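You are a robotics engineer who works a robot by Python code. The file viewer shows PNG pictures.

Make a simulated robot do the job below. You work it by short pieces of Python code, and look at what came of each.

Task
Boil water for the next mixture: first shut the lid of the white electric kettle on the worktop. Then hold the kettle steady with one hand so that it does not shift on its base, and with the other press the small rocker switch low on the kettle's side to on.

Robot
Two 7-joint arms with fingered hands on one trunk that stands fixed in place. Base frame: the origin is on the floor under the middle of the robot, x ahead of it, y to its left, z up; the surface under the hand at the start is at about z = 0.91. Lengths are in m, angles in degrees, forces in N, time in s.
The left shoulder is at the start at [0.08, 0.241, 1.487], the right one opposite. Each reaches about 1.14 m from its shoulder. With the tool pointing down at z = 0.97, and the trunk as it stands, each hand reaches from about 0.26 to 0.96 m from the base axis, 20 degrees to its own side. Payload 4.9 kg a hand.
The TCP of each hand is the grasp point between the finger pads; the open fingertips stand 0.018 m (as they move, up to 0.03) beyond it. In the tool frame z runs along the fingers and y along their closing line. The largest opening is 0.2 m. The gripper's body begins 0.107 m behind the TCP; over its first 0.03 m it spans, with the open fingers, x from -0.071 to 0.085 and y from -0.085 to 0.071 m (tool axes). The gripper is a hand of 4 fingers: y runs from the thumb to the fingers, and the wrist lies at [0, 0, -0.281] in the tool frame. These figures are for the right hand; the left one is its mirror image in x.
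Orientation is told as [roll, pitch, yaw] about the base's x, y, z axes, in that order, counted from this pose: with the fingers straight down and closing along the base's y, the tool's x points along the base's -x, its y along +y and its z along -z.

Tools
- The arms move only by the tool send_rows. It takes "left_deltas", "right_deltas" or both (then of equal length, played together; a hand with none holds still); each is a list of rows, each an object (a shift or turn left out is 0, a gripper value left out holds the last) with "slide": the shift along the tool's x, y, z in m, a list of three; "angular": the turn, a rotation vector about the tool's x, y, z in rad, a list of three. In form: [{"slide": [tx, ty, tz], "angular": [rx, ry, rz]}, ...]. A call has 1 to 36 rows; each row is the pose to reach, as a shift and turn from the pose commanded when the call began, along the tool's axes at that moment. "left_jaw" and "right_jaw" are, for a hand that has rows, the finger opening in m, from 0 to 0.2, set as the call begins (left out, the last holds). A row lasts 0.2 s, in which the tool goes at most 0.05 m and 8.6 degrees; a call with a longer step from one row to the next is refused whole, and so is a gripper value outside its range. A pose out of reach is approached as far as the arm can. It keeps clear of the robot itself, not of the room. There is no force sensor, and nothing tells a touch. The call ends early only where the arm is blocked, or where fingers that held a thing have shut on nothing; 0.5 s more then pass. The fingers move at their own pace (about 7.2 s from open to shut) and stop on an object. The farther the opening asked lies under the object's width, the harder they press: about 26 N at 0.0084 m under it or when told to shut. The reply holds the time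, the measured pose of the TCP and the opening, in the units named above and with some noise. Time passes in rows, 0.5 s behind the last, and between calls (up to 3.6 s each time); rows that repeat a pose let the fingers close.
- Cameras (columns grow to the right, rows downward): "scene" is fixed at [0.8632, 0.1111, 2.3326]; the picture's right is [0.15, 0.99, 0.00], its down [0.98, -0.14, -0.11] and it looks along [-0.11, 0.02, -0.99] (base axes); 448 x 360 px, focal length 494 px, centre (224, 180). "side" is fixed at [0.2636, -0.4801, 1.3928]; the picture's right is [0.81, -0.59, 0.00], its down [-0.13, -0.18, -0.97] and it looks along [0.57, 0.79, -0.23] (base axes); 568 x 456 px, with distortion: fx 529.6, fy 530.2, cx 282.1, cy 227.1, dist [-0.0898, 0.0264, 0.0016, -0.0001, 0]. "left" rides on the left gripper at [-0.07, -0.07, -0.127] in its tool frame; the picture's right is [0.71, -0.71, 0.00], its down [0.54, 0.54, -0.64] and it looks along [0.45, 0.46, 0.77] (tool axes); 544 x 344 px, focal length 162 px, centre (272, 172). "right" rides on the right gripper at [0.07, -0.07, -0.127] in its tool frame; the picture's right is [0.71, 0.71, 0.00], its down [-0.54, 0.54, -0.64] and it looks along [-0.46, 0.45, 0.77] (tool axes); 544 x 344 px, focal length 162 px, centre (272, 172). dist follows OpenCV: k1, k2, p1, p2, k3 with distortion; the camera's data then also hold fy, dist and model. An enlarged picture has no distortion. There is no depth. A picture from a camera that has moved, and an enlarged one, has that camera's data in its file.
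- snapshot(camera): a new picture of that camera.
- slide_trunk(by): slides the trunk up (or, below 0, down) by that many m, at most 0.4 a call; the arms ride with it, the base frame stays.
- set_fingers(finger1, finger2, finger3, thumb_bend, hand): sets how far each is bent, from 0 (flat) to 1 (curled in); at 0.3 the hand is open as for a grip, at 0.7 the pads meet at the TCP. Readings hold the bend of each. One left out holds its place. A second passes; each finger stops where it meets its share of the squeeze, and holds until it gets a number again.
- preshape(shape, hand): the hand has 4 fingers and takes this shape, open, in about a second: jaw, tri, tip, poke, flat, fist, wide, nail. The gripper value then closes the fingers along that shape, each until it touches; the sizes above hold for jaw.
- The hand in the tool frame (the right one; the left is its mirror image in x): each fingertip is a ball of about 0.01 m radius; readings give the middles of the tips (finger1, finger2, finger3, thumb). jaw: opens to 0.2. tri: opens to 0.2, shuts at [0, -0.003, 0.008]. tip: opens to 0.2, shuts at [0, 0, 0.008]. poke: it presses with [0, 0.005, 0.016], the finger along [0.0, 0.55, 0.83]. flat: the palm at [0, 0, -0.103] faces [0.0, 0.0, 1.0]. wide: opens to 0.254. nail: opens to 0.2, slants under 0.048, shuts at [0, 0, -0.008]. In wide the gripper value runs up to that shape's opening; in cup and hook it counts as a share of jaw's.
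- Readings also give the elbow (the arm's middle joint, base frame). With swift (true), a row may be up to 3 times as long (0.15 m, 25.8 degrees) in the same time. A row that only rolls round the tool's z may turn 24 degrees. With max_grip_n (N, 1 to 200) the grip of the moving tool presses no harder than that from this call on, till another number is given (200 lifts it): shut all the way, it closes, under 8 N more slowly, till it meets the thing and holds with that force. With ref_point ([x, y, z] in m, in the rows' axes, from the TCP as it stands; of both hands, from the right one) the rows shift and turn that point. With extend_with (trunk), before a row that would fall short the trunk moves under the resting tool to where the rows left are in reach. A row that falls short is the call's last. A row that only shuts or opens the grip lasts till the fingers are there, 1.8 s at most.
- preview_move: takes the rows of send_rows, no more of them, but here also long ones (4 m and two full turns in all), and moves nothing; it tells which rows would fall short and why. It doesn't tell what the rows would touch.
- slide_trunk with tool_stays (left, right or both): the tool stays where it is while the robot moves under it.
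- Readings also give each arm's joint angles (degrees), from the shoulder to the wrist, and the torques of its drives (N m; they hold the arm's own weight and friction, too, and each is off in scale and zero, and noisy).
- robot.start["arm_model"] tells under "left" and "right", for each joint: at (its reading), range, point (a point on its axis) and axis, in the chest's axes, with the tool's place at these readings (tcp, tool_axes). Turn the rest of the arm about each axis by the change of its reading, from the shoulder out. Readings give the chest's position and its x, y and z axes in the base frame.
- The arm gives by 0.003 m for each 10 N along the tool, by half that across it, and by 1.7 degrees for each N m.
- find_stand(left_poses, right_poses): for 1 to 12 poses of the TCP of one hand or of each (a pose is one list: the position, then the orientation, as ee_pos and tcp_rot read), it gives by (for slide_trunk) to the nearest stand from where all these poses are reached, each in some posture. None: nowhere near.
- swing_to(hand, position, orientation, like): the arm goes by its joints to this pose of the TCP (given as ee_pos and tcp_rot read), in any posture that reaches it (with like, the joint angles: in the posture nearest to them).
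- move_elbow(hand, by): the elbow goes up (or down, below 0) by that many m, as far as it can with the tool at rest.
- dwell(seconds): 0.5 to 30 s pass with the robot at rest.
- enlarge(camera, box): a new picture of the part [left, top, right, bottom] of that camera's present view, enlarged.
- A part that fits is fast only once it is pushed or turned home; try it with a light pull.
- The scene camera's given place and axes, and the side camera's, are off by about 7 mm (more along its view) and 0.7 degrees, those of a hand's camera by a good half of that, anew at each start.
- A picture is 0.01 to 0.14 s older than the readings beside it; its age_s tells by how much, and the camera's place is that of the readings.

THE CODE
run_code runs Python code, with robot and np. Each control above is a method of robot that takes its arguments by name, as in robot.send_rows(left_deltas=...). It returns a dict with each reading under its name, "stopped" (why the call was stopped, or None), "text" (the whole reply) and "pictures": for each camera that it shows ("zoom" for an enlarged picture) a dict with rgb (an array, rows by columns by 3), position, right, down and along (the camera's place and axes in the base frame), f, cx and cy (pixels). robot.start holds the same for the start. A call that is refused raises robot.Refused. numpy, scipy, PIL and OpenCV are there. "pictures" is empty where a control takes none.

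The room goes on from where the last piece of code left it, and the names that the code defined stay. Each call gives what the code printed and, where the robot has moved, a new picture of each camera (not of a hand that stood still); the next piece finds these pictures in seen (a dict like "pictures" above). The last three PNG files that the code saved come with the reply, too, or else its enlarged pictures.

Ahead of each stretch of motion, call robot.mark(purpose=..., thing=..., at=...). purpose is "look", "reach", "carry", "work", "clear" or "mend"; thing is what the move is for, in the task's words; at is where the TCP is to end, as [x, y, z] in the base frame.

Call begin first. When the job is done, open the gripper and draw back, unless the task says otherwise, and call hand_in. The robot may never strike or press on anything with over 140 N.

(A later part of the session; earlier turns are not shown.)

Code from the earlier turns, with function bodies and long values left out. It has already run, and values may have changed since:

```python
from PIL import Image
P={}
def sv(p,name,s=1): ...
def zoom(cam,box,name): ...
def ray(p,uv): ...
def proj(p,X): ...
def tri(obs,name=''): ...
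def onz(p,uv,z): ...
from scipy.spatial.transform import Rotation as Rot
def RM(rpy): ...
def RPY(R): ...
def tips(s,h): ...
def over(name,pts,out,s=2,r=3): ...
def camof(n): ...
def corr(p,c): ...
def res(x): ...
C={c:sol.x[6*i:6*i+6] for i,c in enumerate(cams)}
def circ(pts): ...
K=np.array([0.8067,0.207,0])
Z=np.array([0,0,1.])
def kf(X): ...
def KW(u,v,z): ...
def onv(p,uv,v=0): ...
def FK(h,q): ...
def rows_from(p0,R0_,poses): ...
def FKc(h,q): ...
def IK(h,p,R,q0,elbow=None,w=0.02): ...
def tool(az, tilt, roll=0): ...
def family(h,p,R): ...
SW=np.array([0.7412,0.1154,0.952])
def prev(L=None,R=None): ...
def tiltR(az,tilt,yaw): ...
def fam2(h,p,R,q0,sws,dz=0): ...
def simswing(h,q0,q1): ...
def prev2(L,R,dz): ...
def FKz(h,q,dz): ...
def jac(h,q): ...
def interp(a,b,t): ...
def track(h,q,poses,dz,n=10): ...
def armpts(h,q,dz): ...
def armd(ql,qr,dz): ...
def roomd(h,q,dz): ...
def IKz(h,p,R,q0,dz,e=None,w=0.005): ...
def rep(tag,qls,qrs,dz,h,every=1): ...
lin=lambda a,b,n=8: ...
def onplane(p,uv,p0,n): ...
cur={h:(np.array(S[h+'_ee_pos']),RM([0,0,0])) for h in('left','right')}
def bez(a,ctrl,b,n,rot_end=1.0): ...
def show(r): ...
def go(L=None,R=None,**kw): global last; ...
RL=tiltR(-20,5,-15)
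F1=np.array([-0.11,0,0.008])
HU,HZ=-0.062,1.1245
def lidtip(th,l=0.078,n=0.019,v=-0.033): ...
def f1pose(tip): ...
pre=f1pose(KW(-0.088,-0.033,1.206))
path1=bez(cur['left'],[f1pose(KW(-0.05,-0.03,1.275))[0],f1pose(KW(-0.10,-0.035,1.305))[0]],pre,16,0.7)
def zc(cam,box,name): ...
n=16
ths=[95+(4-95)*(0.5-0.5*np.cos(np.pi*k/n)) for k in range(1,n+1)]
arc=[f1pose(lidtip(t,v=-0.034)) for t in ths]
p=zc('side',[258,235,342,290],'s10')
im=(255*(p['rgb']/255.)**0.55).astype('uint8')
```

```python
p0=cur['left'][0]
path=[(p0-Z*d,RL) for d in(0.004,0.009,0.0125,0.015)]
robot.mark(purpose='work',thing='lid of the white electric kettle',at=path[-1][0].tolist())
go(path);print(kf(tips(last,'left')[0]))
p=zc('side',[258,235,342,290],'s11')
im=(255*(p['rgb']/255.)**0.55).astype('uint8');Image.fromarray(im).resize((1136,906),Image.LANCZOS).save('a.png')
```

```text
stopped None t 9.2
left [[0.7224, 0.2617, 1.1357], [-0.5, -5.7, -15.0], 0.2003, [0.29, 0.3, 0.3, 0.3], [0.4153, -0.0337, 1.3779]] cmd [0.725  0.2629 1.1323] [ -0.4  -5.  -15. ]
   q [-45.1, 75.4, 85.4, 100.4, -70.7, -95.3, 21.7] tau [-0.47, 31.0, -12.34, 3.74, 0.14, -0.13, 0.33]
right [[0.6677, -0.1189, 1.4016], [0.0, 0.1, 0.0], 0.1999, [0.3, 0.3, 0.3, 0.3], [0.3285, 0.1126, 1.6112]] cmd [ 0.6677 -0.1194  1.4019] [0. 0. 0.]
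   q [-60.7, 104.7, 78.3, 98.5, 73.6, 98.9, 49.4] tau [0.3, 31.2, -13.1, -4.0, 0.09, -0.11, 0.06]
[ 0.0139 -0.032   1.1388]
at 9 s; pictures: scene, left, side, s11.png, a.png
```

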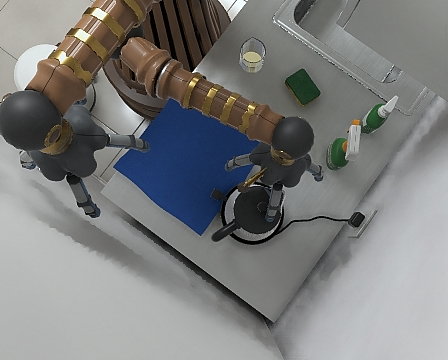

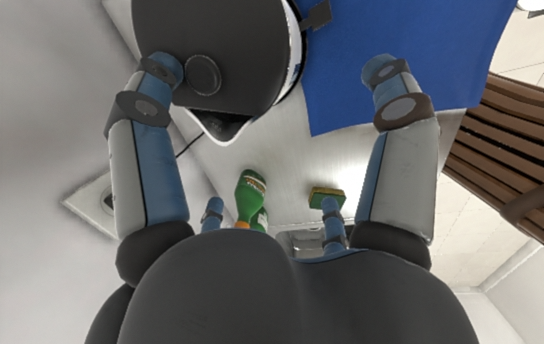

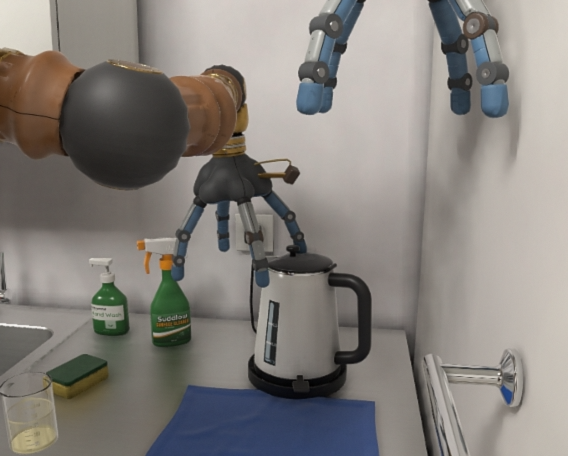

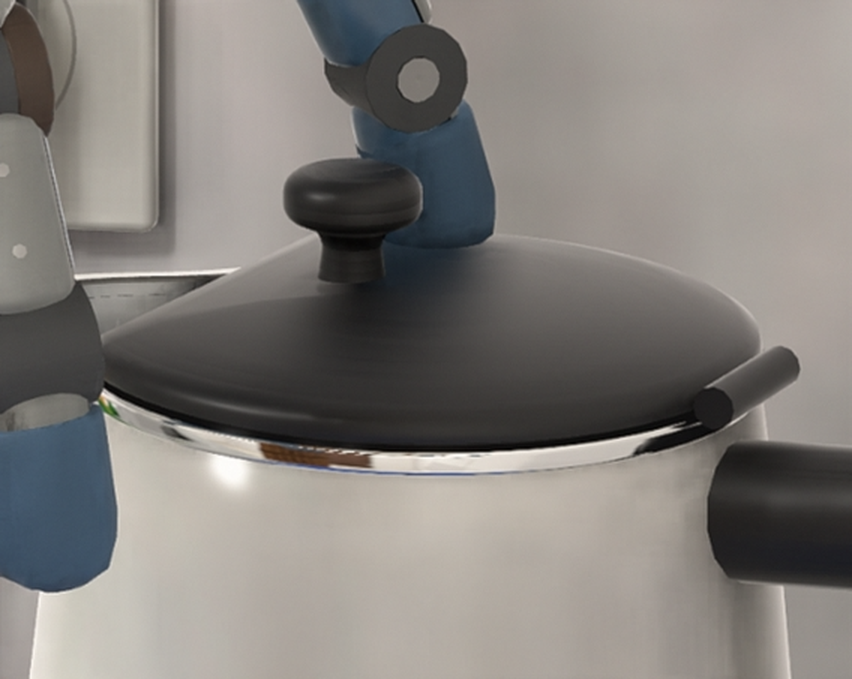

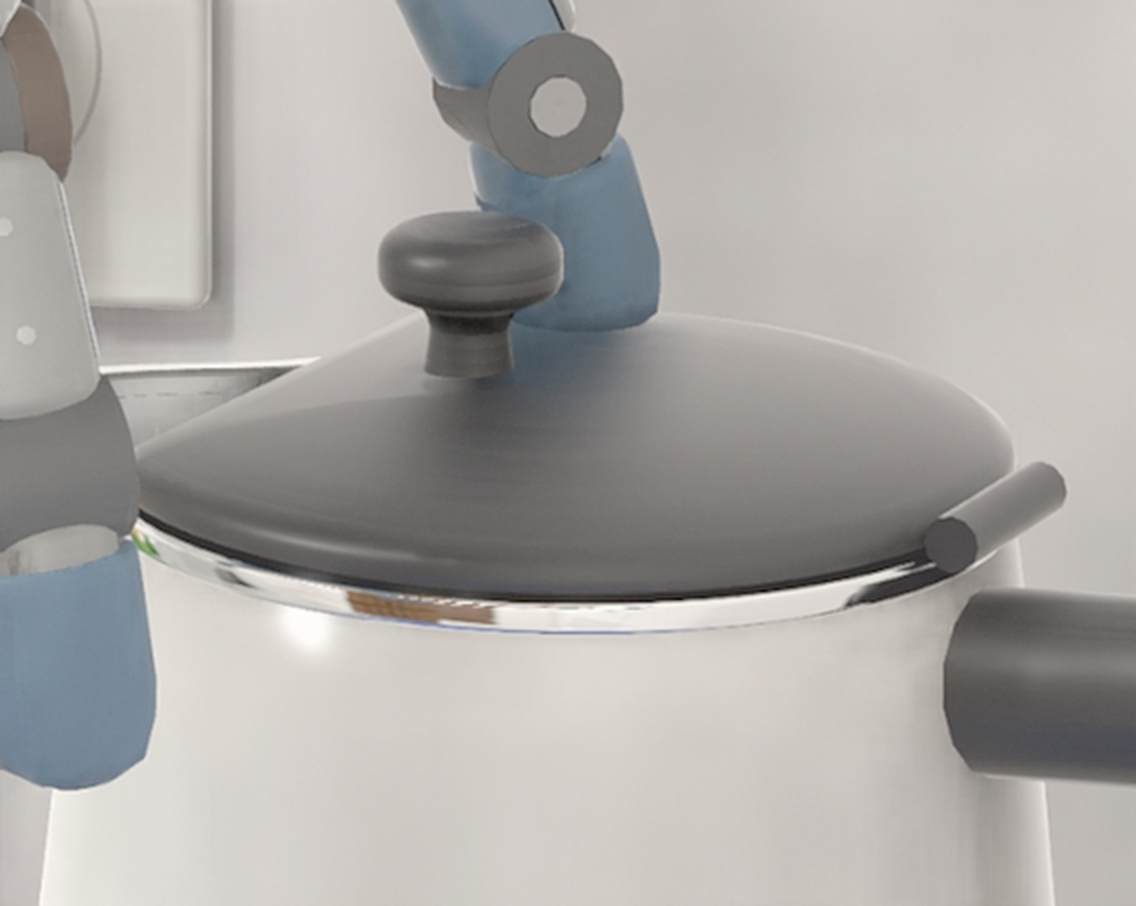

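```python
off=np.array([-0.0024,-0.0010,0.0022])
hold=(KW(0,0,1.082)+[-0.0013,0.0005,0]-off,RL)
p0=cur['left'][0]
path=bez(cur['left'],[p0+[0.008,-0.003,0.05],hold[0]+[0,0,0.10]],hold,13)
print([kf(p+off+R@np.array([-0.1,0,0.008])).round(3) for p,R in path])
robot.mark(purpose='reach',thing='white electric kettle',at=(hold[0]+off).tolist())
go(path,left_jaw=0.176)
print(np.array([kf(t) for t in tips(last,'left')]))
zc('side',[225,200,385,400],'s12');zc('left',[120,0,420,260],'l2');
```

```text
[array([ 0.021, -0.024,  1.138]), array([ 0.019, -0.025,  1.145]), array([ 0.014, -0.029,  1.154]), array([ 0.003, -0.036,  1.163]), array([-0.012, -0.045,  1.167]), array([-0.028, -0.055,  1.163]), array([-0.043, -0.064,  1.152]), array([-0.053, -0.07 ,  1.136]), array([-0.059, -0.074,  1.119]), array([-0.062, -0.075,  1.104]), array([-0.063, -0.076,  1.092]), array([-0.063, -0.076,  1.085]), array([-0.063, -0.076,  1.083])]
stopped None t 12.1
left [[0.8039, 0.2069, 1.081], [-0.6, -5.1, -15.0], 0.1757, [0.35, 0.35, 0.35, 0.35], [0.4269, -0.0124, 1.3685]] cmd [0.8078 0.2085 1.0798] [ -0.4  -5.  -15. ]
   q [-41.6, 74.1, 86.1, 81.5, -69.1, -88.6, 35.9] tau [-0.54, 35.9, -14.3, 4.94, 0.39, 0.01, 0.22]
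right [[0.6681, -0.1188, 1.4014], [0.0, 0.1, 0.0], 0.1999, [0.3, 0.3, 0.3, 0.3], [0.3258, 0.1153, 1.6066]] cmd [ 0.6677 -0.1194  1.4019] [0. 0. 0.]
   q [-60.8, 104.7, 78.3, 98.6, 73.6, 98.8, 49.3] tau [-0.23, 31.71, -13.92, -3.45, 0.03, -0.06, 0.15]
[[-0.0623 -0.0731  1.0816]
 [ 0.0757 -0.0607  1.072 ]
 [ 0.0631  0.0768  1.0648]
 [-0.0745  0.0642  1.0746]]
at 12 s; pictures: scene, left, side, s12.png, l2.png
```

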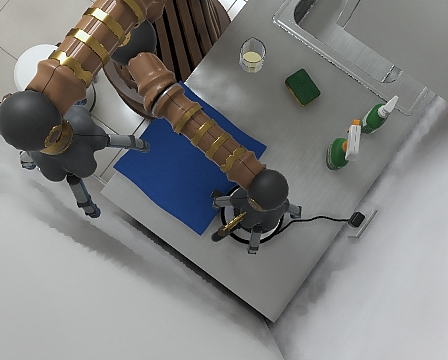

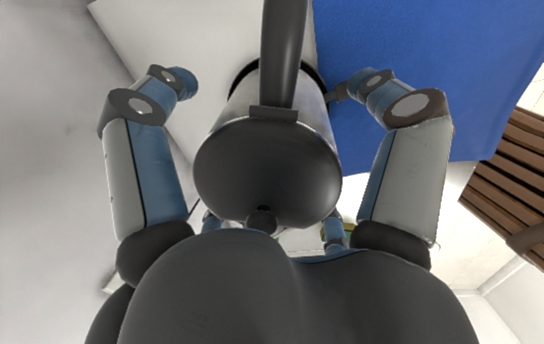

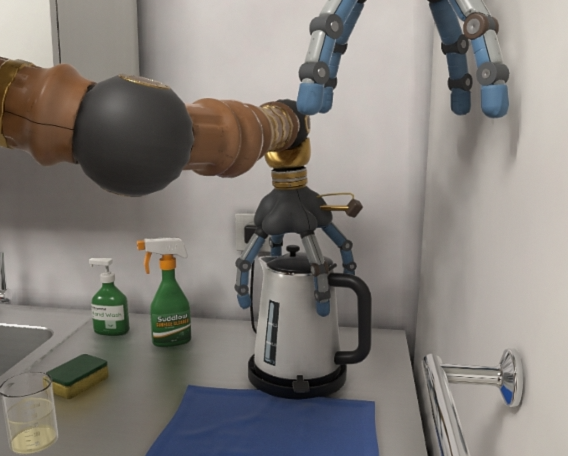

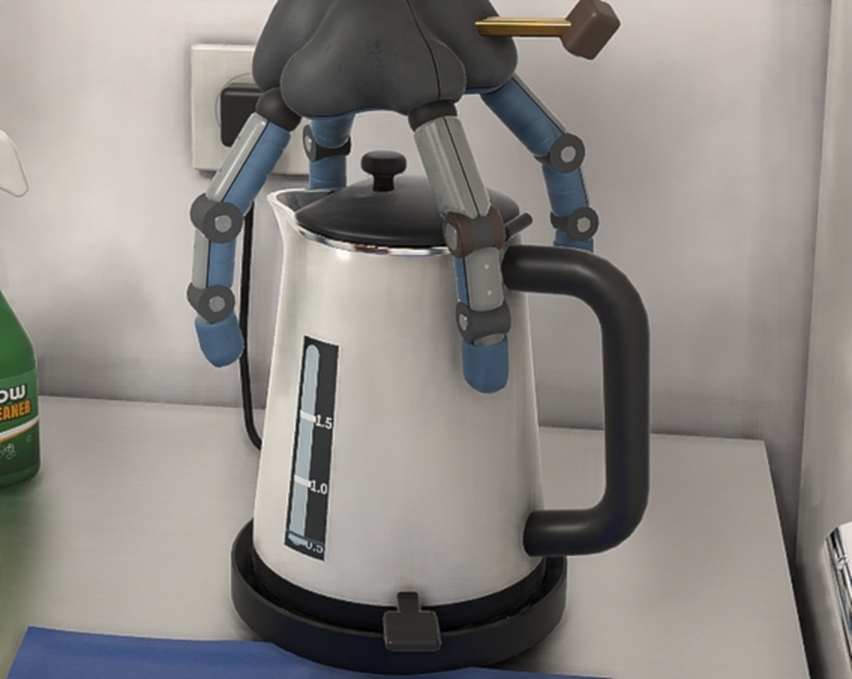

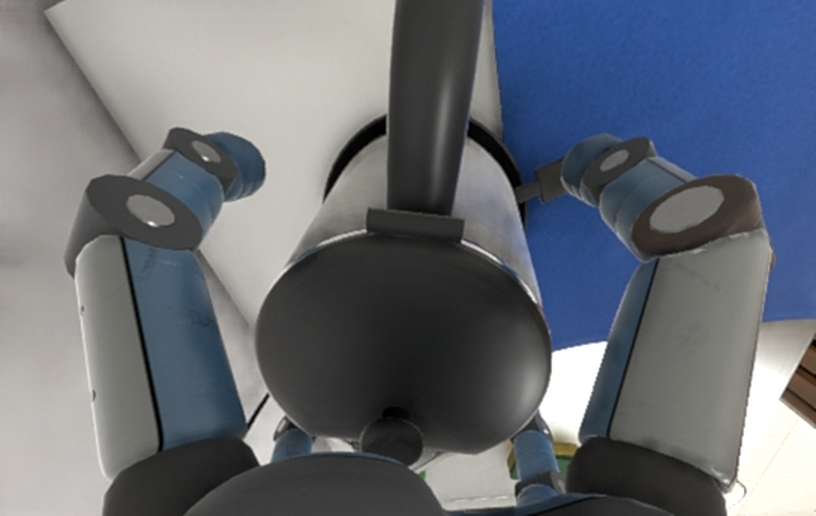

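```python
qh,er,pts=IKz('left',*hold,last['left_joint angles'],0,[0.42,0.2,1.15]);print(qh,pts[3])
robot.mark(purpose='reach',thing='white electric kettle',at=(hold[0]+off).tolist())
last=robot.move_elbow(hand='left',by=-0.168);show(last);print(last['text'][:300]);print(last['chest position'])
zc('side',[225,200,385,400],'s12');zc('left',[120,0,420,260],'l2');
print(proj('s12',tips(last,'left'))*1.5)
```

```text
[ -19.9694   44.5829   29.0948   80.5349  -19.9885 -114.9986   62.9979] [0.4055 0.1438 1.1943]
stopped None t 14.2
left [[0.8038, 0.207, 1.0808], [-0.4, -4.9, -15.0], 0.1758, [0.35, 0.35, 0.35, 0.35], [0.4069, 0.1178, 1.205]] cmd [0.8078 0.2085 1.0798] [ -0.4  -5.  -15. ]
   q [-24.6, 46.4, 36.9, 81.5, -26.1, -113.8, 58.9] tau [-0.87, 36.52, -6.47, 12.03, 0.4, 0.09, 0.3]
right [[0.6678, -0.1189, 1.4022], [0.0, 0.1, 0.0], 0.1999, [0.3, 0.3, 0.3, 0.3], [0.3258, 0.1153, 1.6066]] cmd [ 0.6677 -0.1194  1.4019] [0. 0. 0.]
   q [-60.7, 104.7, 78.3, 98.6, 73.6, 98.9, 49.3] tau [0.11, 30.9, -13.4, -3.47, 0.13, -0.21, 0.03]
time_s: 14.2
left_ee_pos: [0.8038, 0.207, 1.0808]
left_tcp_rot: [-0.4, -4.9, -15.0]
left_grip_width: 0.1758
left_shape: jaw
left_bend: [0.35, 0.35, 0.35, 0.35]
left_fingertips: [[-0.0984, -0.0003, 0.0082], [-0.0002, 0.0979, 0.008], [0.0978, 0.0004, 0.0075], [-0.0003, -0.0974, 0.0075]]
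left_joint ang
[0.0088, 0.0013, 1.4862]
[[567.4657 269.2052]
 [333.0382 251.6158]
 [221.0244 344.4683]
 [481.2615 370.1519]]
at 14 s; pictures: scene, side, s12.png, l2.png
```

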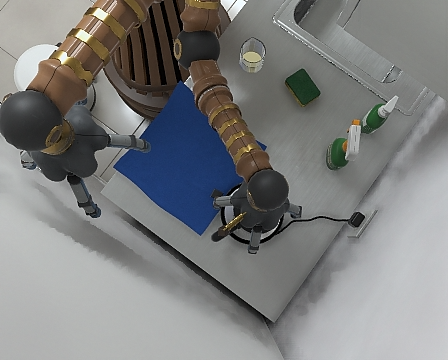

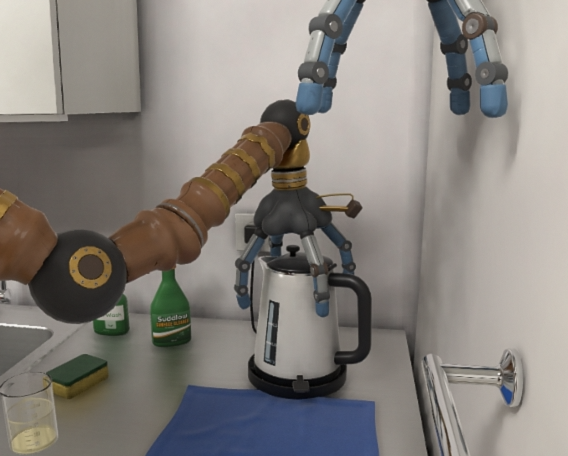

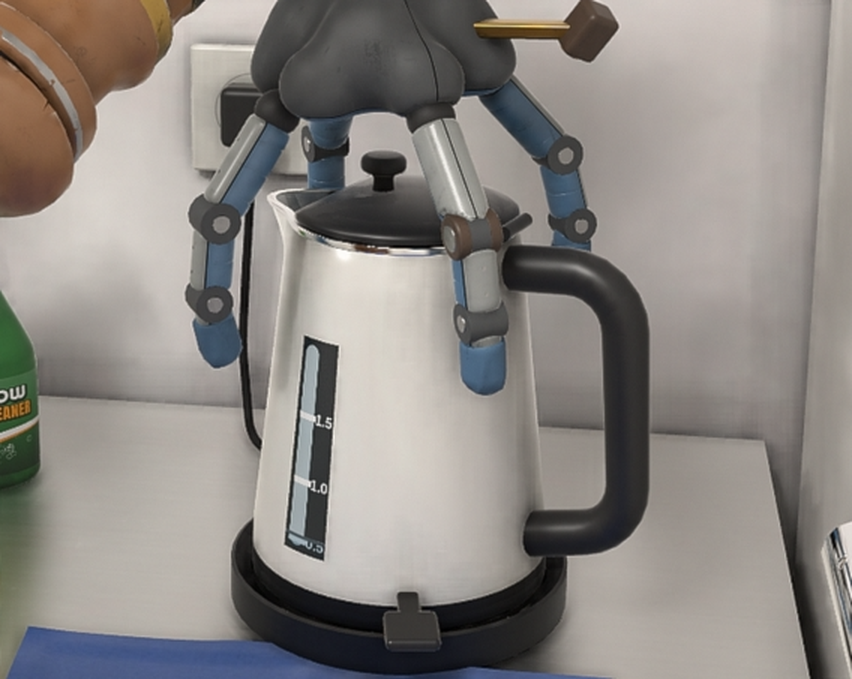

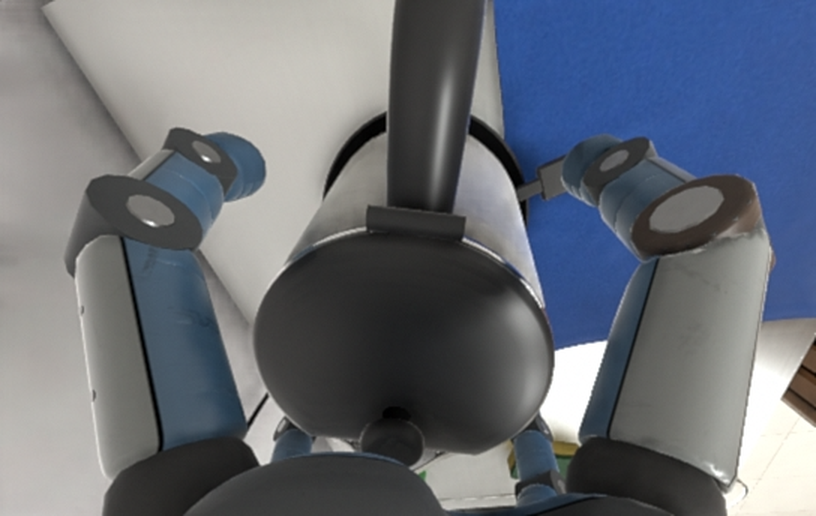

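```python
print(circ([onz('l2',np.array(uv)/1.5,1.1245) for uv in[(254,340),(270,290),(310,251),(500,267),(538,310),(554,360),(540,410),(490,450),(275,405),(310,432)]]))
print(proj('l2',tips(last,'left'))*1.5)
robot.mark(purpose='reach',thing='small rocker switch',at=(SW+[0,0,0.02]).tolist())
last=robot.preshape(shape='poke',hand='right');show(last);print(last['right_fingertips'])
zc('side',[280,0,530,150],'s13');sv(robot.snapshot(camera='right')['pictures']['right'],'a.png',2);zc('scene',[0,90,165,235],'t5');
```

```text
(array([0.81  , 0.2058]), np.float64(0.056064768017686444), array([-0.0001,  0.0002,  0.0011, -0.0004, -0.0011, -0.0004,  0.0009,  0.0008,  0.0008, -0.0017]))
[[238.832  168.3042]
 [311.6073 402.9153]
 [521.4357 403.9669]
 [600.7563 171.0127]]
stopped None t 15.8
left [[0.8041, 0.2067, 1.0813], [-0.7, -5.0, -15.1], 0.1758, [0.35, 0.35, 0.35, 0.35], [0.4044, 0.1171, 1.201]] cmd [0.8078 0.2085 1.0798] [ -0.4  -5.  -15. ]
   q [-24.7, 46.5, 37.1, 81.5, -26.1, -113.8, 58.8] tau [-0.07, 36.23, -6.26, 11.11, 0.32, 0.09, 0.37]
right [[0.6677, -0.1194, 1.4022], [0.0, 0.1, 0.0], 0.0, [0.75, 0.75, 0.75, 0.83], [0.3258, 0.1153, 1.6066]] cmd [ 0.6677 -0.1194  1.4019] [0. 0. 0.]
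   q [-60.7, 104.8, 78.2, 98.6, 73.6, 98.9, 49.3] tau [0.42, 30.97, -14.08, -3.45, 0.19, -0.19, -0.05]
[[0.0326, 0.0004, -0.0374], [0.0007, 0.0324, -0.0376], [-0.0331, 0.0, -0.0376], [-0.0006, 0.0005, 0.0074]]
at 16 s; pictures: scene, right, side, s13.png, a.png, t5.png
```

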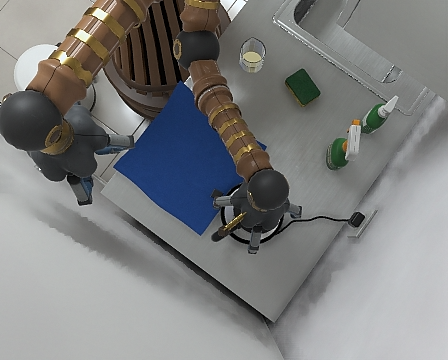

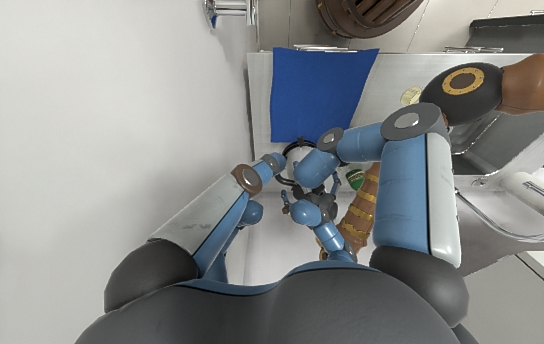

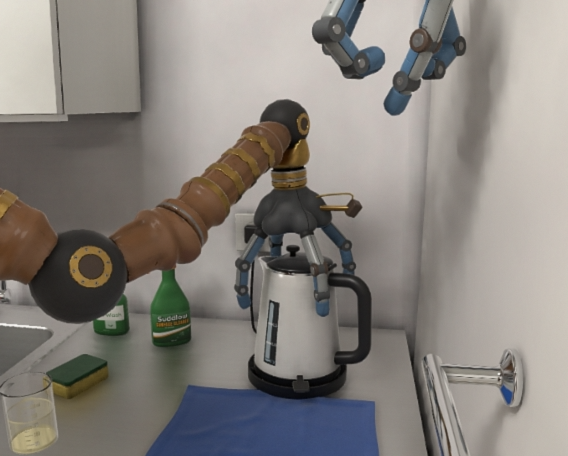

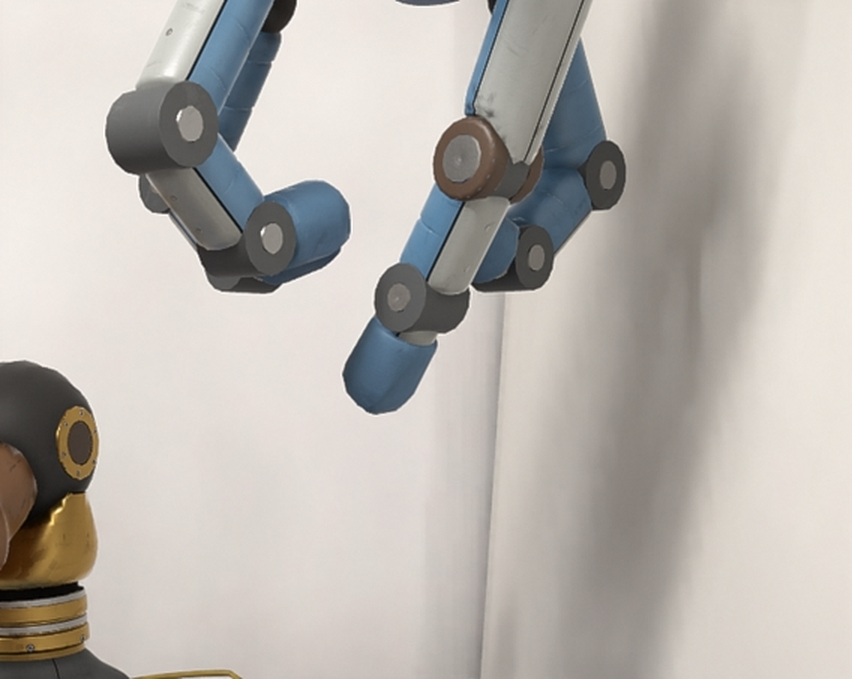

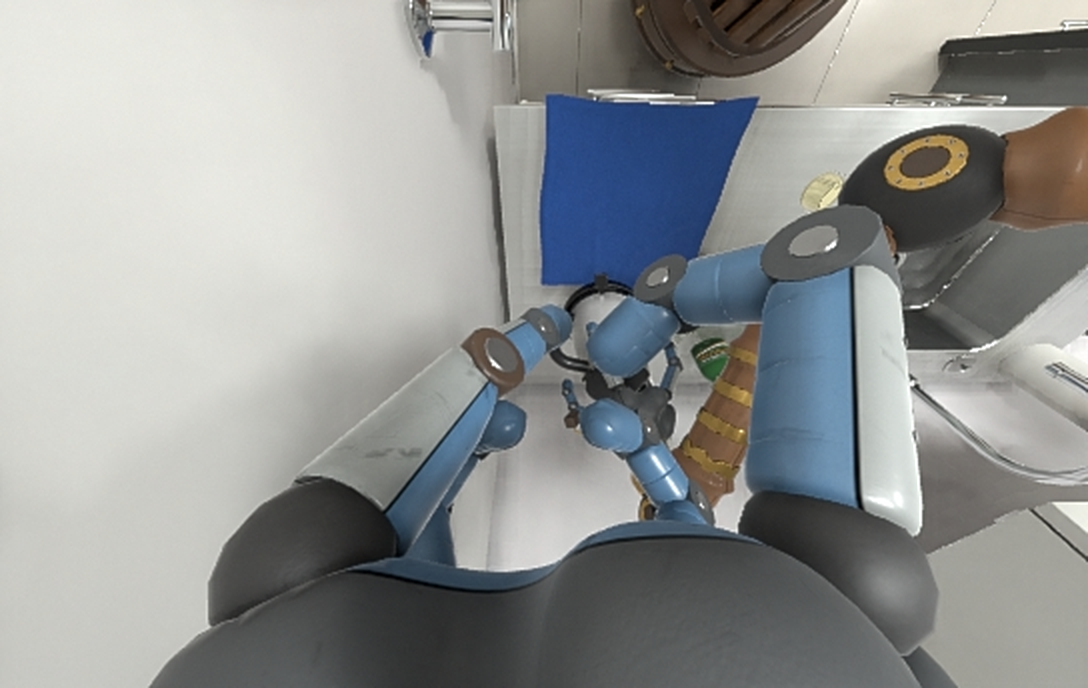

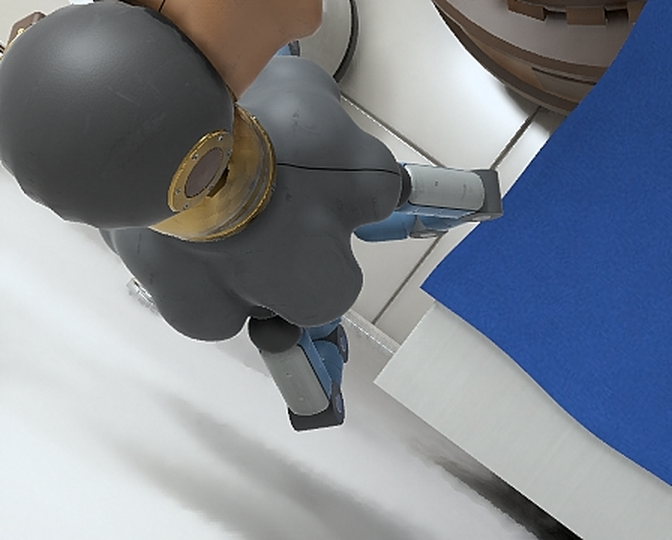

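```python
def chain(pts,r,n=4): return [(np.array(a)+(np.array(b)-np.array(a))*t,r) for a,b in zip(pts,pts[1:]) for t in np.linspace(0,1,n)]
HS=chain([(0,0,.0075),(0,-.015,-.015),(0,-.034,-.048),(0,-.055,-.103)],.013)[1:]
for dx,dy in[(1,0),(0,1),(-1,0)]: HS+=chain([(dx*r,dy*r,z) for r,z in[(.033,-.037),(.057,-.027),(.091,-.056),(.055,-.103)]],.014)
HS+=[(np.array([.045*np.cos(a),.045*np.sin(a),-.125]),.028) for a in np.arange(8)*np.pi/4]+[(np.array([.074,-.074,-.135]),.02),(np.array([0,0,-.281]),.05),(np.array([0,0,-.21]),.04)]
HP=np.array([a for a,b in HS]);HR=np.array([b for a,b in HS])
LS=[]
for dx,dy in[(1,0),(0,1),(-1,0),(0,-1)]: LS+=chain([(dx*r,dy*r,z) for r,z in[(.098,.008),(.098,-.019),(.092,-.056),(.055,-.103)]],.014)
LS+=[(np.array([.045*np.cos(a),.045*np.sin(a),-.125]),.028) for a in np.arange(8)*np.pi/4]+[(np.array([-.074,-.074,-.135]),.02),(np.array([0,0,-.281]),.05)]
LP=np.array(last['left_ee_pos'])+np.array([a for a,b in LS])@RL.T;LR=np.array([b for a,b in LS])
HD=np.array([a for a,b in chain([KW(-.06,0,1.105),KW(-.124,0,1.1),KW(-.124,0,.975),KW(-.07,0,.97)],0,8)])
def clear(p,R):
    X=p+HP@R.T;rad=np.linalg.norm((X-K)[:,:2],axis=1)
    return dict(table=(X[:,2]-HR).min()-0.918,body=(np.hypot(rad-(0.0755-(np.minimum(X[:,2],1.12)-.95)*0.1),np.maximum(0,X[:,2]-1.13))-HR).min(),
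      handle=(np.linalg.norm(X[:,None]-HD,axis=2)-HR[:,None]-.012).min(),left=(np.linalg.norm(X[:,None]-LP,axis=2)-HR[:,None]-LR).min(),wall=((0.93-X[:,0]+X[:,1])/2**.5-HR).min())
fm=lambda d:' '.join('%s %.3f'%kv for kv in d.items())
TIP=np.array([0,0,0.0075]);qLn=np.array(last['left_joint angles'])
for az in(55,65):
  for tl in(40,48):
    for ro in(45,60,90,135):
        Rt=tool(az,tl,ro);p=SW+[0,0,-0.005]-Rt@TIP
        q,er,pts=IKz('right',p,Rt,[-55,95,140,90,140,50,0],0,[0.45,-0.05,1.6])
        print(az,tl,ro,fm(clear(p,Rt)),'| up',round(clear(p+[0,0,.04],Rt)['left'],3),q.round(0),armd(qLn,q,0),(Rt@[0,.55,.83]).round(2))
zc('left',[90,30,460,290],'l3');sv(P['l3'],'l3.png',2.2)
```

```text
55 40 45 table 0.016 body 0.027 handle 0.073 left 0.035 wall 0.076 | up 0.019 [-45.  97. 147.  90. 134.  50. -89.] 0.159 [-0.18  0.42 -0.89]
55 40 60 table 0.010 body 0.017 handle 0.074 left 0.032 wall 0.076 | up 0.027 [-45.  97. 147.  90. 134.  50. -74.] 0.159 [-0.2   0.54 -0.81]
55 40 90 table 0.005 body 0.005 handle 0.065 left 0.010 wall 0.096 | up 0.004 [-45.  97. 147.  90. 134.  50. -44.] 0.159 [-0.14  0.75 -0.64]
55 40 135 table 0.016 body 0.026 handle 0.035 left 0.019 wall 0.128 | up -0.001 [-45.  97. 147.  90. 134.  50.   1.] 0.159 [ 0.16  0.9  -0.39]
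55 48 45 table 0.008 body 0.028 handle 0.075 left 0.049 wall 0.074 | up 0.028 [-45.  94. 147.  92. 144.  59. -96.] 0.161 [-0.11  0.52 -0.84]
55 48 60 table -0.001 body 0.025 handle 0.076 left 0.049 wall 0.074 | up 0.035 [-45.  94. 147.  92. 144.  59. -81.] 0.161 [-0.14  0.63 -0.76]
55 48 90 table -0.010 body 0.017 handle 0.073 left 0.010 wall 0.095 | up 0.004 [-45.  94. 147.  92. 144.  59. -51.] 0.161 [-0.1   0.82 -0.56]
55 48 135 table 0.008 body 0.032 handle 0.044 left 0.025 wall 0.126 | up 0.005 [-45.  94. 147.  92. 144.  59.  -6.] 0.161 [ 0.18  0.94 -0.27]
65 40 45 table 0.016 body 0.026 handle 0.071 left 0.030 wall 0.065 | up 0.014 [-42.  97. 147.  86. 125.  54. -91.] 0.175 [-0.25  0.38 -0.89]
65 40 60 table 0.010 body 0.023 handle 0.071 left 0.027 wall 0.062 | up 0.021 [-42.  97. 147.  86. 125.  54. -76.] 0.175 [-0.3   0.49 -0.81]
65 40 90 table 0.005 body 0.005 handle 0.068 left 0.011 wall 0.075 | up 0.006 [-42.  97. 147.  86. 125.  54. -46.] 0.175 [-0.27  0.72 -0.64]
65 40 135 table 0.016 body 0.019 handle 0.030 left 0.014 wall 0.102 | up -0.005 [-42.  97. 147.  86. 125.  54.  -1.] 0.175 [-0.    0.92 -0.39]
65 48 45 table 0.008 body 0.027 handle 0.073 left 0.044 wall 0.061 | up 0.024 [-41.  94. 147.  87. 133.  63. -98.] 0.183 [-0.2   0.49 -0.84]
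65 48 60 table -0.001 body 0.028 handle 0.073 left 0.044 wall 0.058 | up 0.03 [-41.  94. 147.  87. 133.  63. -83.] 0.183 [-0.25  0.59 -0.76]
65 48 90 table -0.010 body 0.017 handle 0.074 left 0.012 wall 0.072 | up 0.006 [-41.  94. 147.  87. 133.  63. -53.] 0.183 [-0.24  0.79 -0.56]
65 48 135 table 0.008 body 0.027 handle 0.036 left 0.021 wall 0.092 | up -0.001 [-41.  94. 147.  87. 133.  63.  -8.] 0.183 [ 0.02  0.96 -0.27]
at 16 s; pictures: l3.png
```

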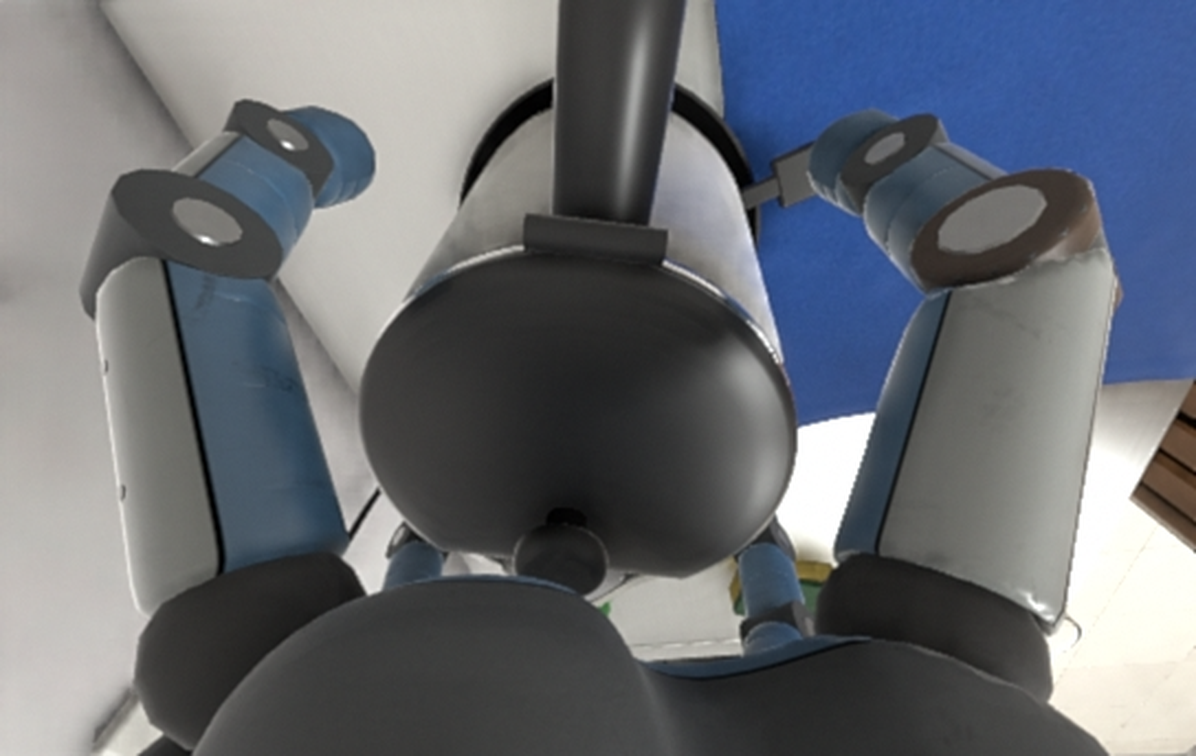

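```python
qRn=np.array(last['right_joint angles'])
for az in (58,62):
    RR=tool(az,41,45)
    Rpre=(SW+[-0.035,-0.035,0.05]-RR@TIP,RR)
    q,er,pts=IKz('right',*Rpre,[-55,95,140,90,140,50,-90],0,[0.45,-0.05,1.6]);print(q,er,RPY(RR))
    for qq in [qRn]+lin(qRn,q,12):
        p,R,pts=FKc('right',qq);print(p.round(3),fm(clear(p,R)),armd(qLn,qq,0),roomd('right',qq,0))
    T2=track('right',q,[(SW+[0,0,.016]-RR@TIP,RR),(SW+[0,0,-.005]-RR@TIP,RR)],0,3);rep('rows',[qLn],T2,0,'right',3)
    prev(None,[Rpre,(SW-RR@TIP,RR)])
```

```text
[-44.148  104.8875 146.999  102.2908 131.8456  56.0515 -96.3741] 3.0706489643228716e-06 [-31.5782 -27.6393 110.9578]
[ 0.667 -0.119  1.403] table 0.472 body 0.373 handle 0.386 left 0.222 wall 0.023 0.263 [0.324 0.102 0.556]
[ 0.685 -0.108  1.359] table 0.428 body 0.337 handle 0.340 left 0.208 wall 0.020 0.267 [0.324 0.09  0.54 ]
[ 0.7   -0.095  1.317] table 0.386 body 0.303 handle 0.295 left 0.202 wall 0.016 0.269 [0.325 0.078 0.525]
[ 0.712 -0.08   1.277] table 0.345 body 0.263 handle 0.253 left 0.180 wall 0.004 0.272 [0.326 0.07  0.51 ]
[ 0.722 -0.064  1.239] table 0.307 body 0.225 handle 0.216 left 0.146 wall -0.009 0.275 [0.328 0.067 0.497]
[ 0.728 -0.046  1.203] table 0.271 body 0.191 handle 0.183 left 0.119 wall -0.015 0.267 [0.331 0.067 0.485]
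[ 0.732 -0.029  1.169] table 0.236 body 0.160 handle 0.156 left 0.101 wall -0.015 0.263 [0.333 0.072 0.474]
[ 0.733 -0.011  1.137] table 0.200 body 0.133 handle 0.135 left 0.085 wall -0.010 0.261 [0.336 0.081 0.464]
[0.732 0.007 1.108] table 0.168 body 0.112 handle 0.122 left 0.063 wall -0.001 0.252 [0.339 0.093 0.456]
[0.729 0.025 1.08 ] table 0.139 body 0.097 handle 0.116 left 0.052 wall 0.012 0.24 [0.343 0.109 0.449]
[0.723 0.042 1.054] table 0.113 body 0.090 handle 0.115 left 0.050 wall 0.028 0.232 [0.346 0.129 0.443]
[0.715 0.059 1.03 ] table 0.090 body 0.085 handle 0.116 left 0.059 wall 0.049 0.222 [0.35  0.152 0.439]
[0.704 0.076 1.008] table 0.070 body 0.081 handle 0.123 left 0.061 wall 0.072 0.206 [0.354 0.177 0.437]
rows [-44.  99. 147.  92. 132.  52. -90.] tcp [0.739 0.111 0.974] el [0.41 0.06 1.53] arms 0.171 room [0.348 0.177 0.387]
rows [-44.  97. 147.  90. 133.  52. -91.] tcp [0.739 0.111 0.953] el [0.42 0.06 1.51] arms 0.165 room [0.348 0.177 0.387]
every row is in reach
right fingertips at the last pose, as now bent (base frame): [[0.735, 0.063, 0.971], [0.695, 0.088, 0.971], [0.714, 0.118, 1.001], [0.738, 0.115, 0.952]]
[-42.7357 104.6651 147.     100.7631 127.9385  57.4017 -97.3771] 2.6846135371299153e-06 [-31.5782 -27.6393 114.9578]
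[ 0.667 -0.119  1.403] table 0.472 body 0.373 handle 0.386 left 0.222 wall 0.023 0.263 [0.324 0.102 0.556]
[ 0.685 -0.11   1.359] table 0.428 body 0.338 handle 0.341 left 0.210 wall 0.019 0.267 [0.324 0.09  0.541]
[ 0.699 -0.098  1.317] table 0.386 body 0.305 handle 0.296 left 0.204 wall 0.014 0.27 [0.325 0.077 0.527]
[ 0.711 -0.084  1.277] table 0.345 body 0.265 handle 0.255 left 0.182 wall 0.001 0.274 [0.327 0.068 0.513]
[ 0.719 -0.069  1.238] table 0.306 body 0.228 handle 0.218 left 0.148 wall -0.012 0.277 [0.329 0.063 0.501]
[ 0.725 -0.052  1.201] table 0.269 body 0.194 handle 0.185 left 0.122 wall -0.019 0.272 [0.332 0.063 0.489]
[ 0.729 -0.035  1.167] table 0.235 body 0.163 handle 0.159 left 0.105 wall -0.020 0.268 [0.335 0.066 0.479]
[ 0.73  -0.017  1.135] table 0.199 body 0.138 handle 0.138 left 0.089 wall -0.015 0.266 [0.339 0.074 0.469]
[0.729 0.001 1.105] table 0.166 body 0.117 handle 0.126 left 0.069 wall -0.006 0.257 [0.343 0.085 0.46 ]
[0.726 0.02  1.077] table 0.137 body 0.103 handle 0.121 left 0.058 wall 0.007 0.245 [0.347 0.1   0.453]
[0.721 0.039 1.052] table 0.111 body 0.096 handle 0.117 left 0.055 wall 0.024 0.236 [0.351 0.119 0.446]
[0.714 0.057 1.029] table 0.089 body 0.089 handle 0.116 left 0.061 wall 0.044 0.227 [0.356 0.14  0.44 ]
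[0.704 0.076 1.008] table 0.070 body 0.081 handle 0.121 left 0.059 wall 0.068 0.212 [0.361 0.164 0.436]
rows [-43.  99. 147.  90. 128.  54. -91.] tcp [0.739 0.111 0.974] el [0.42 0.05 1.52] arms 0.179 room [0.355 0.164 0.386]
rows [-43.  96. 147.  88. 129.  54. -91.] tcp [0.739 0.111 0.953] el [0.42 0.05 1.5 ] arms 0.171 room [0.355 0.164 0.386]
every row is in reach
right fingertips at the last pose, as now bent (base frame): [[0.738, 0.063, 0.971], [0.697, 0.085, 0.971], [0.713, 0.116, 1.001], [0.739, 0.115, 0.952]]
at 16 s; pictures: scene, side
```

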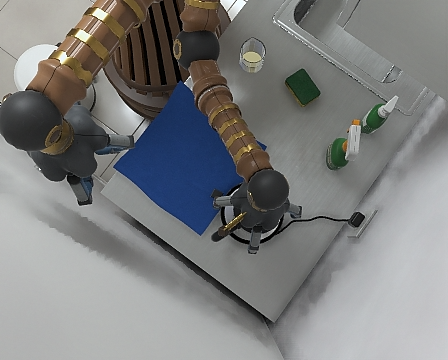

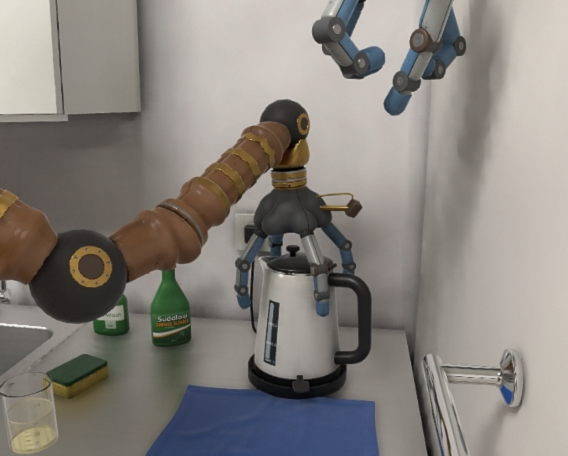

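```python
RR=tool(60,41,45)
outw=(SW-K)*[1,1,0];outw/=np.linalg.norm(outw)
Rab=(SW+0.001*outw+[0,0,0.025]-RR@TIP,RR)
pathR=bez(cur['right'],[np.array([0.645,-0.04,1.27]),np.array([0.65,0.04,1.02])],Rab,25,0.92)
pv=cur['right']
for i,(p,R) in enumerate(pathR):
    if i%2==0: print(p.round(3),fm(clear(p,R)),round(np.linalg.norm(p-pv[0]),3),round(np.degrees(Rot.from_matrix(pv[1].T@R).magnitude()),1))
    pv=(p,R)
full=pathR+[(Rab[0]-[0,0,.03],RR),Rab,(Rab[0]+[-0.08,-0.06,0.07],RR)]
prev([cur['left']]*len(full),full)
# margin test: how far further toward the left arm would still be accepted
for d in(0.02,0.04,0.07):
    f=pathR+[(Rab[0]+[0,d,-.03],RR)];prev(None,f)
```

```text
[ 0.667 -0.118  1.4  ] table 0.469 body 0.371 handle 0.384 left 0.221 wall 0.024 0.002 0.5
[ 0.665 -0.111  1.387] table 0.456 body 0.358 handle 0.373 left 0.214 wall 0.036 0.01 2.3
[ 0.662 -0.096  1.36 ] table 0.429 body 0.335 handle 0.346 left 0.205 wall 0.055 0.017 4.0
[ 0.659 -0.077  1.322] table 0.391 body 0.303 handle 0.310 left 0.201 wall 0.077 0.023 5.5
[ 0.656 -0.055  1.274] table 0.344 body 0.259 handle 0.269 left 0.173 wall 0.092 0.028 6.6
[ 0.657 -0.03   1.22 ] table 0.289 body 0.209 handle 0.229 left 0.151 wall 0.090 0.03 7.3
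[ 0.661 -0.004  1.163] table 0.232 body 0.163 handle 0.193 left 0.116 wall 0.086 0.031 7.5
[0.669 0.022 1.108] table 0.173 body 0.129 handle 0.166 left 0.094 wall 0.081 0.03 7.3
[0.682 0.048 1.059] table 0.122 body 0.109 handle 0.149 left 0.083 wall 0.077 0.028 6.6
[0.699 0.072 1.021] table 0.083 body 0.088 handle 0.128 left 0.064 wall 0.074 0.023 5.5
[0.717 0.092 0.997] table 0.059 body 0.059 handle 0.103 left 0.042 wall 0.071 0.017 1.9
[0.732 0.106 0.985] table 0.047 body 0.038 handle 0.082 left 0.028 wall 0.070 0.01 0.0
[0.738 0.11  0.983] table 0.045 body 0.031 handle 0.075 left 0.022 wall 0.070 0.002 0.0
every row is in reach
left fingertips at the last pose, as now bent (base frame): [[0.901, 0.182, 1.082], [0.832, 0.302, 1.073], [0.713, 0.232, 1.065], [0.781, 0.112, 1.074]]
right fingertips at the last pose, as now bent (base frame): [[0.656, 0.002, 1.066], [0.615, 0.025, 1.066], [0.633, 0.056, 1.096], [0.658, 0.054, 1.047]]
every row is in reach
right fingertips at the last pose, as now bent (base frame): [[0.736, 0.082, 0.966], [0.695, 0.105, 0.966], [0.713, 0.136, 0.996], [0.738, 0.134, 0.947]]
right hand would fall short: row 26 (row 26: the arm would meet the other arm; short by 0.01 m and 0.0 degrees; another posture of the arm reaches the last pose; with extend_with the robot looks for a place from which the rows are in reach)
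right fingertips at the last pose, as now bent (base frame): [[0.736, 0.102, 0.966], [0.695, 0.125, 0.966], [0.713, 0.156, 0.996], [0.738, 0.154, 0.947]]
right hand would fall short: row 26 (row 26: the arm would meet the other arm; short by 0.036 m and 0.0 degrees; another posture of the arm reaches the last pose; with extend_with the robot looks for a place from which the rows are in reach)
right fingertips at the last pose, as now bent (base frame): [[0.736, 0.132, 0.966], [0.695, 0.155, 0.966], [0.713, 0.186, 0.996], [0.738, 0.184, 0.947]]
at 16 s; pictures: scene, side
```

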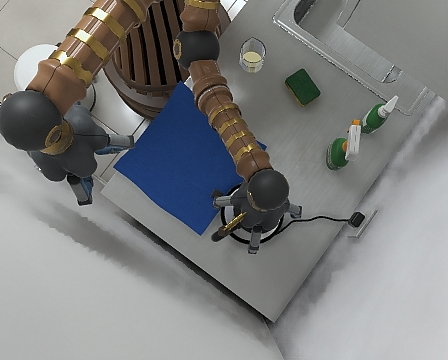

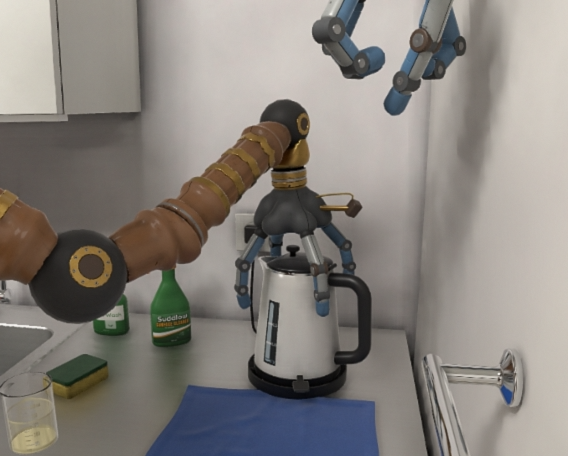

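```python
p=P['l3'];print(p['cx']*2.2,p['cy']*2.2,p['f']*2.2,p['position'])
print(proj(p,tips(last,'left'))*2.2)
pts=[(360,410),(378,340),(410,300),(460,270),(720,285),(765,335),(796,430),(780,505),(740,552),(385,495),(430,540)]
for z in(1.127,1.1245,1.121,1.118):
    print(z,circ([onz(p,np.array(uv)/2.2,z) for uv in pts]))
print('hinge',kf(onz(p,np.array((595,238))/2.2,1.1245)),'knob',kf(onz(p,np.array((561,565))/2.2,1.15)))
print('base',[np.linalg.norm(kf(onz(p,np.array(uv)/2.2,0.94))[:2]).round(4) for uv in[(461,195),(490,122),(550,79),(676,86),(730,128),(761,220)]])
print('stem root',onz(p,np.array((748,197))/2.2,0.952))
# side view: kettle silhouette against the fingertips
for a,b in[((276,330),(533,330)),((262,470),(541,470))]:
    A,B=[onplane('s12',np.array(uv)/1.5,K,(K-P['s12']['position'])*[1,1,0]) for uv in(a,b)];print(kf((A+B)/2),np.linalg.norm(A-B)/2)
zc('scene',[205,160,315,265],'t6');over('t6',list(tips(last,'left'))+[KW(.09*np.cos(a),.09*np.sin(a),.94) for a in np.arange(12)*np.pi/6],'a.png',2.4)
```

```text
589.6 413.38000000000005 470.58000000000004 [0.8456 0.128  1.2155]
[[338.6669 159.596 ]
 [443.9527 503.4487]
 [751.8067 506.0239]
 [870.46   164.7459]]
1.127 (array([0.812 , 0.2025]), np.float64(0.05471877403264983), array([-0.0005, -0.0001,  0.0003,  0.    ,  0.0012, -0.0003, -0.0016, -0.0003,  0.0012,  0.0002, -0.0002]))
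1.1245 (array([0.811 , 0.2046]), np.float64(0.056264502112665975), array([-0.0006, -0.0001,  0.0003,  0.0001,  0.0013, -0.0003, -0.0017, -0.0003,  0.0012,  0.0002, -0.0002]))
1.121 (array([0.8097, 0.2076]), np.float64(0.05842852142468874), array([-0.0006, -0.0001,  0.0003,  0.0001,  0.0013, -0.0003, -0.0017, -0.0003,  0.0012,  0.0002, -0.0002]))
1.118 (array([0.8085, 0.2101]), np.float64(0.0602833951207101), array([-0.0006, -0.0001,  0.0003,  0.0001,  0.0014, -0.0003, -0.0018, -0.0003,  0.0013,  0.0002, -0.0002]))
hinge [-0.0624 -0.004   1.1245] knob [ 0.0029 -0.004   1.15  ]
base [np.float64(0.0869), np.float64(0.09), np.float64(0.0896), np.float64(0.0881), np.float64(0.0887), np.float64(0.0872)]
stem root [0.7623 0.1397 0.952 ]
[-0.0007 -0.0003  1.059 ] 0.067267985784056
[0.0001 0.     0.9797] 0.07445284724830047
at 16 s; pictures: t6.png, a.png
```

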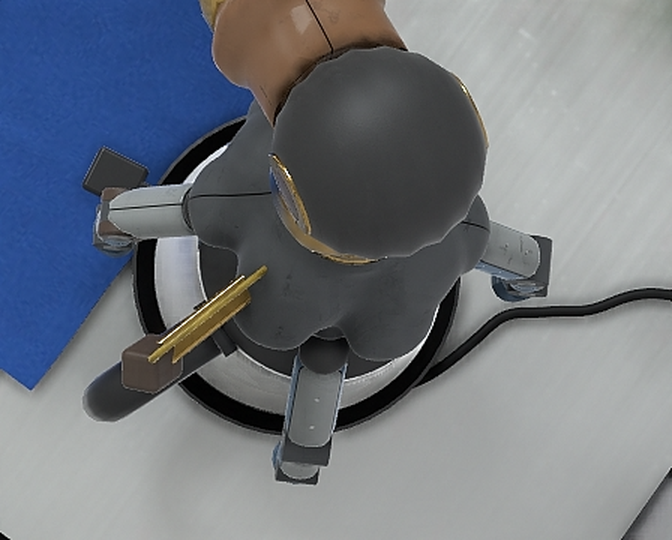

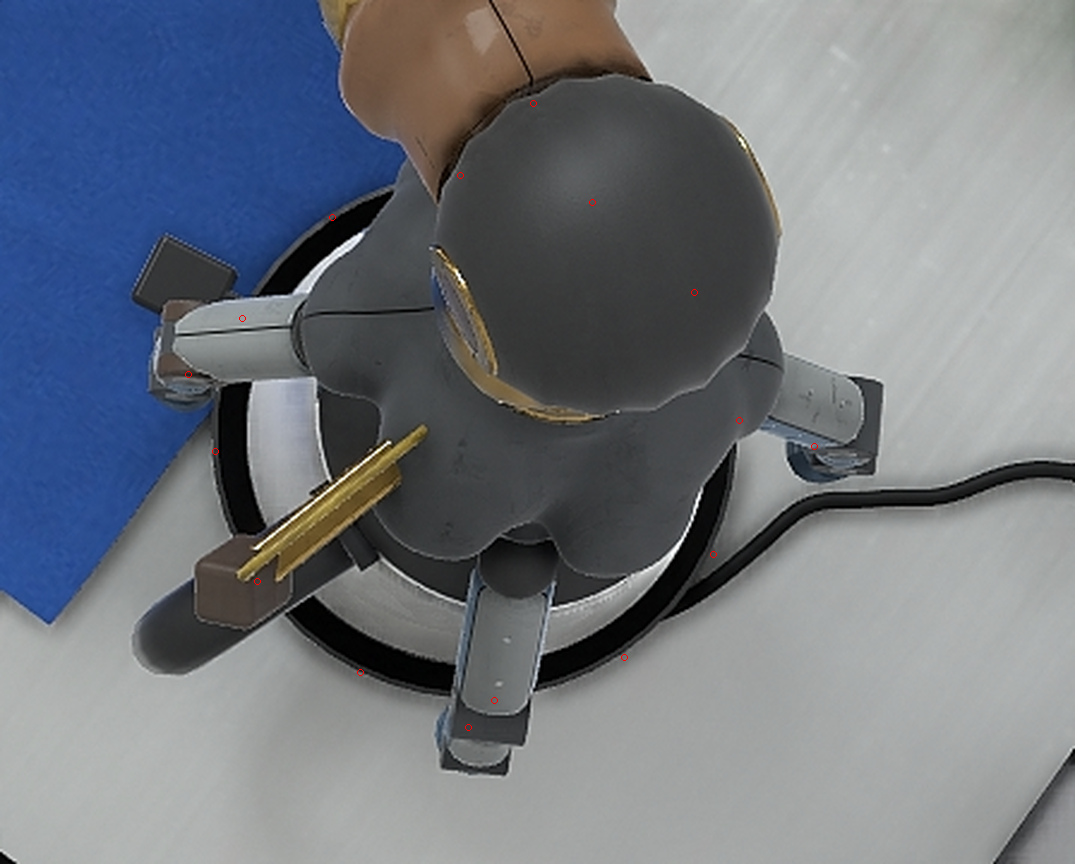

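```python
robot.mark(purpose='reach',thing='small rocker switch',at=Rab[0].tolist())
go([cur['left']]*len(pathR),pathR,left_jaw=0.15)
print(tips(last,'right')[3],SW,last['chest position'])
zc('side',[240,300,400,420],'s14');print(proj('s14',tips(last,'right')[3])*1.5)
zc('right',[210,110,340,220],'r4');zc('left',[270,30,420,150],'l4');
```

```text
stopped None t 21.9
left [[0.805, 0.207, 1.0818], [-0.7, -5.0, -15.1], 0.1476, [0.4, 0.4, 0.4, 0.41], [0.4035, 0.1222, 1.2013]] cmd [0.8078 0.2085 1.0798] [ -0.4  -5.  -15. ]
   q [-24.3, 46.2, 36.2, 81.5, -25.4, -114.0, 59.3] tau [-0.29, 35.58, -5.73, 11.2, 0.24, 0.15, 0.29]
right [[0.7367, 0.1099, 0.9844], [-31.7, -27.6, 113.1], 0.0, [0.75, 0.75, 0.75, 0.82], [0.3247, 0.1274, 1.4072]] cmd [0.7382 0.1103 0.9827] [-31.6 -27.6 113. ]
   q [-60.8, 82.2, 119.8, 92.2, 143.8, 72.2, -69.5] tau [-0.21, 34.69, -11.95, 0.11, 1.16, 0.26, 0.17]
[0.7389 0.1146 0.9786] [0.7412 0.1154 0.952 ] [0.0086, 0.0012, 1.4859]
[319.5873 393.4341]
at 22 s; pictures: scene, right, left, side, s14.png, r4.png, l4.png
```

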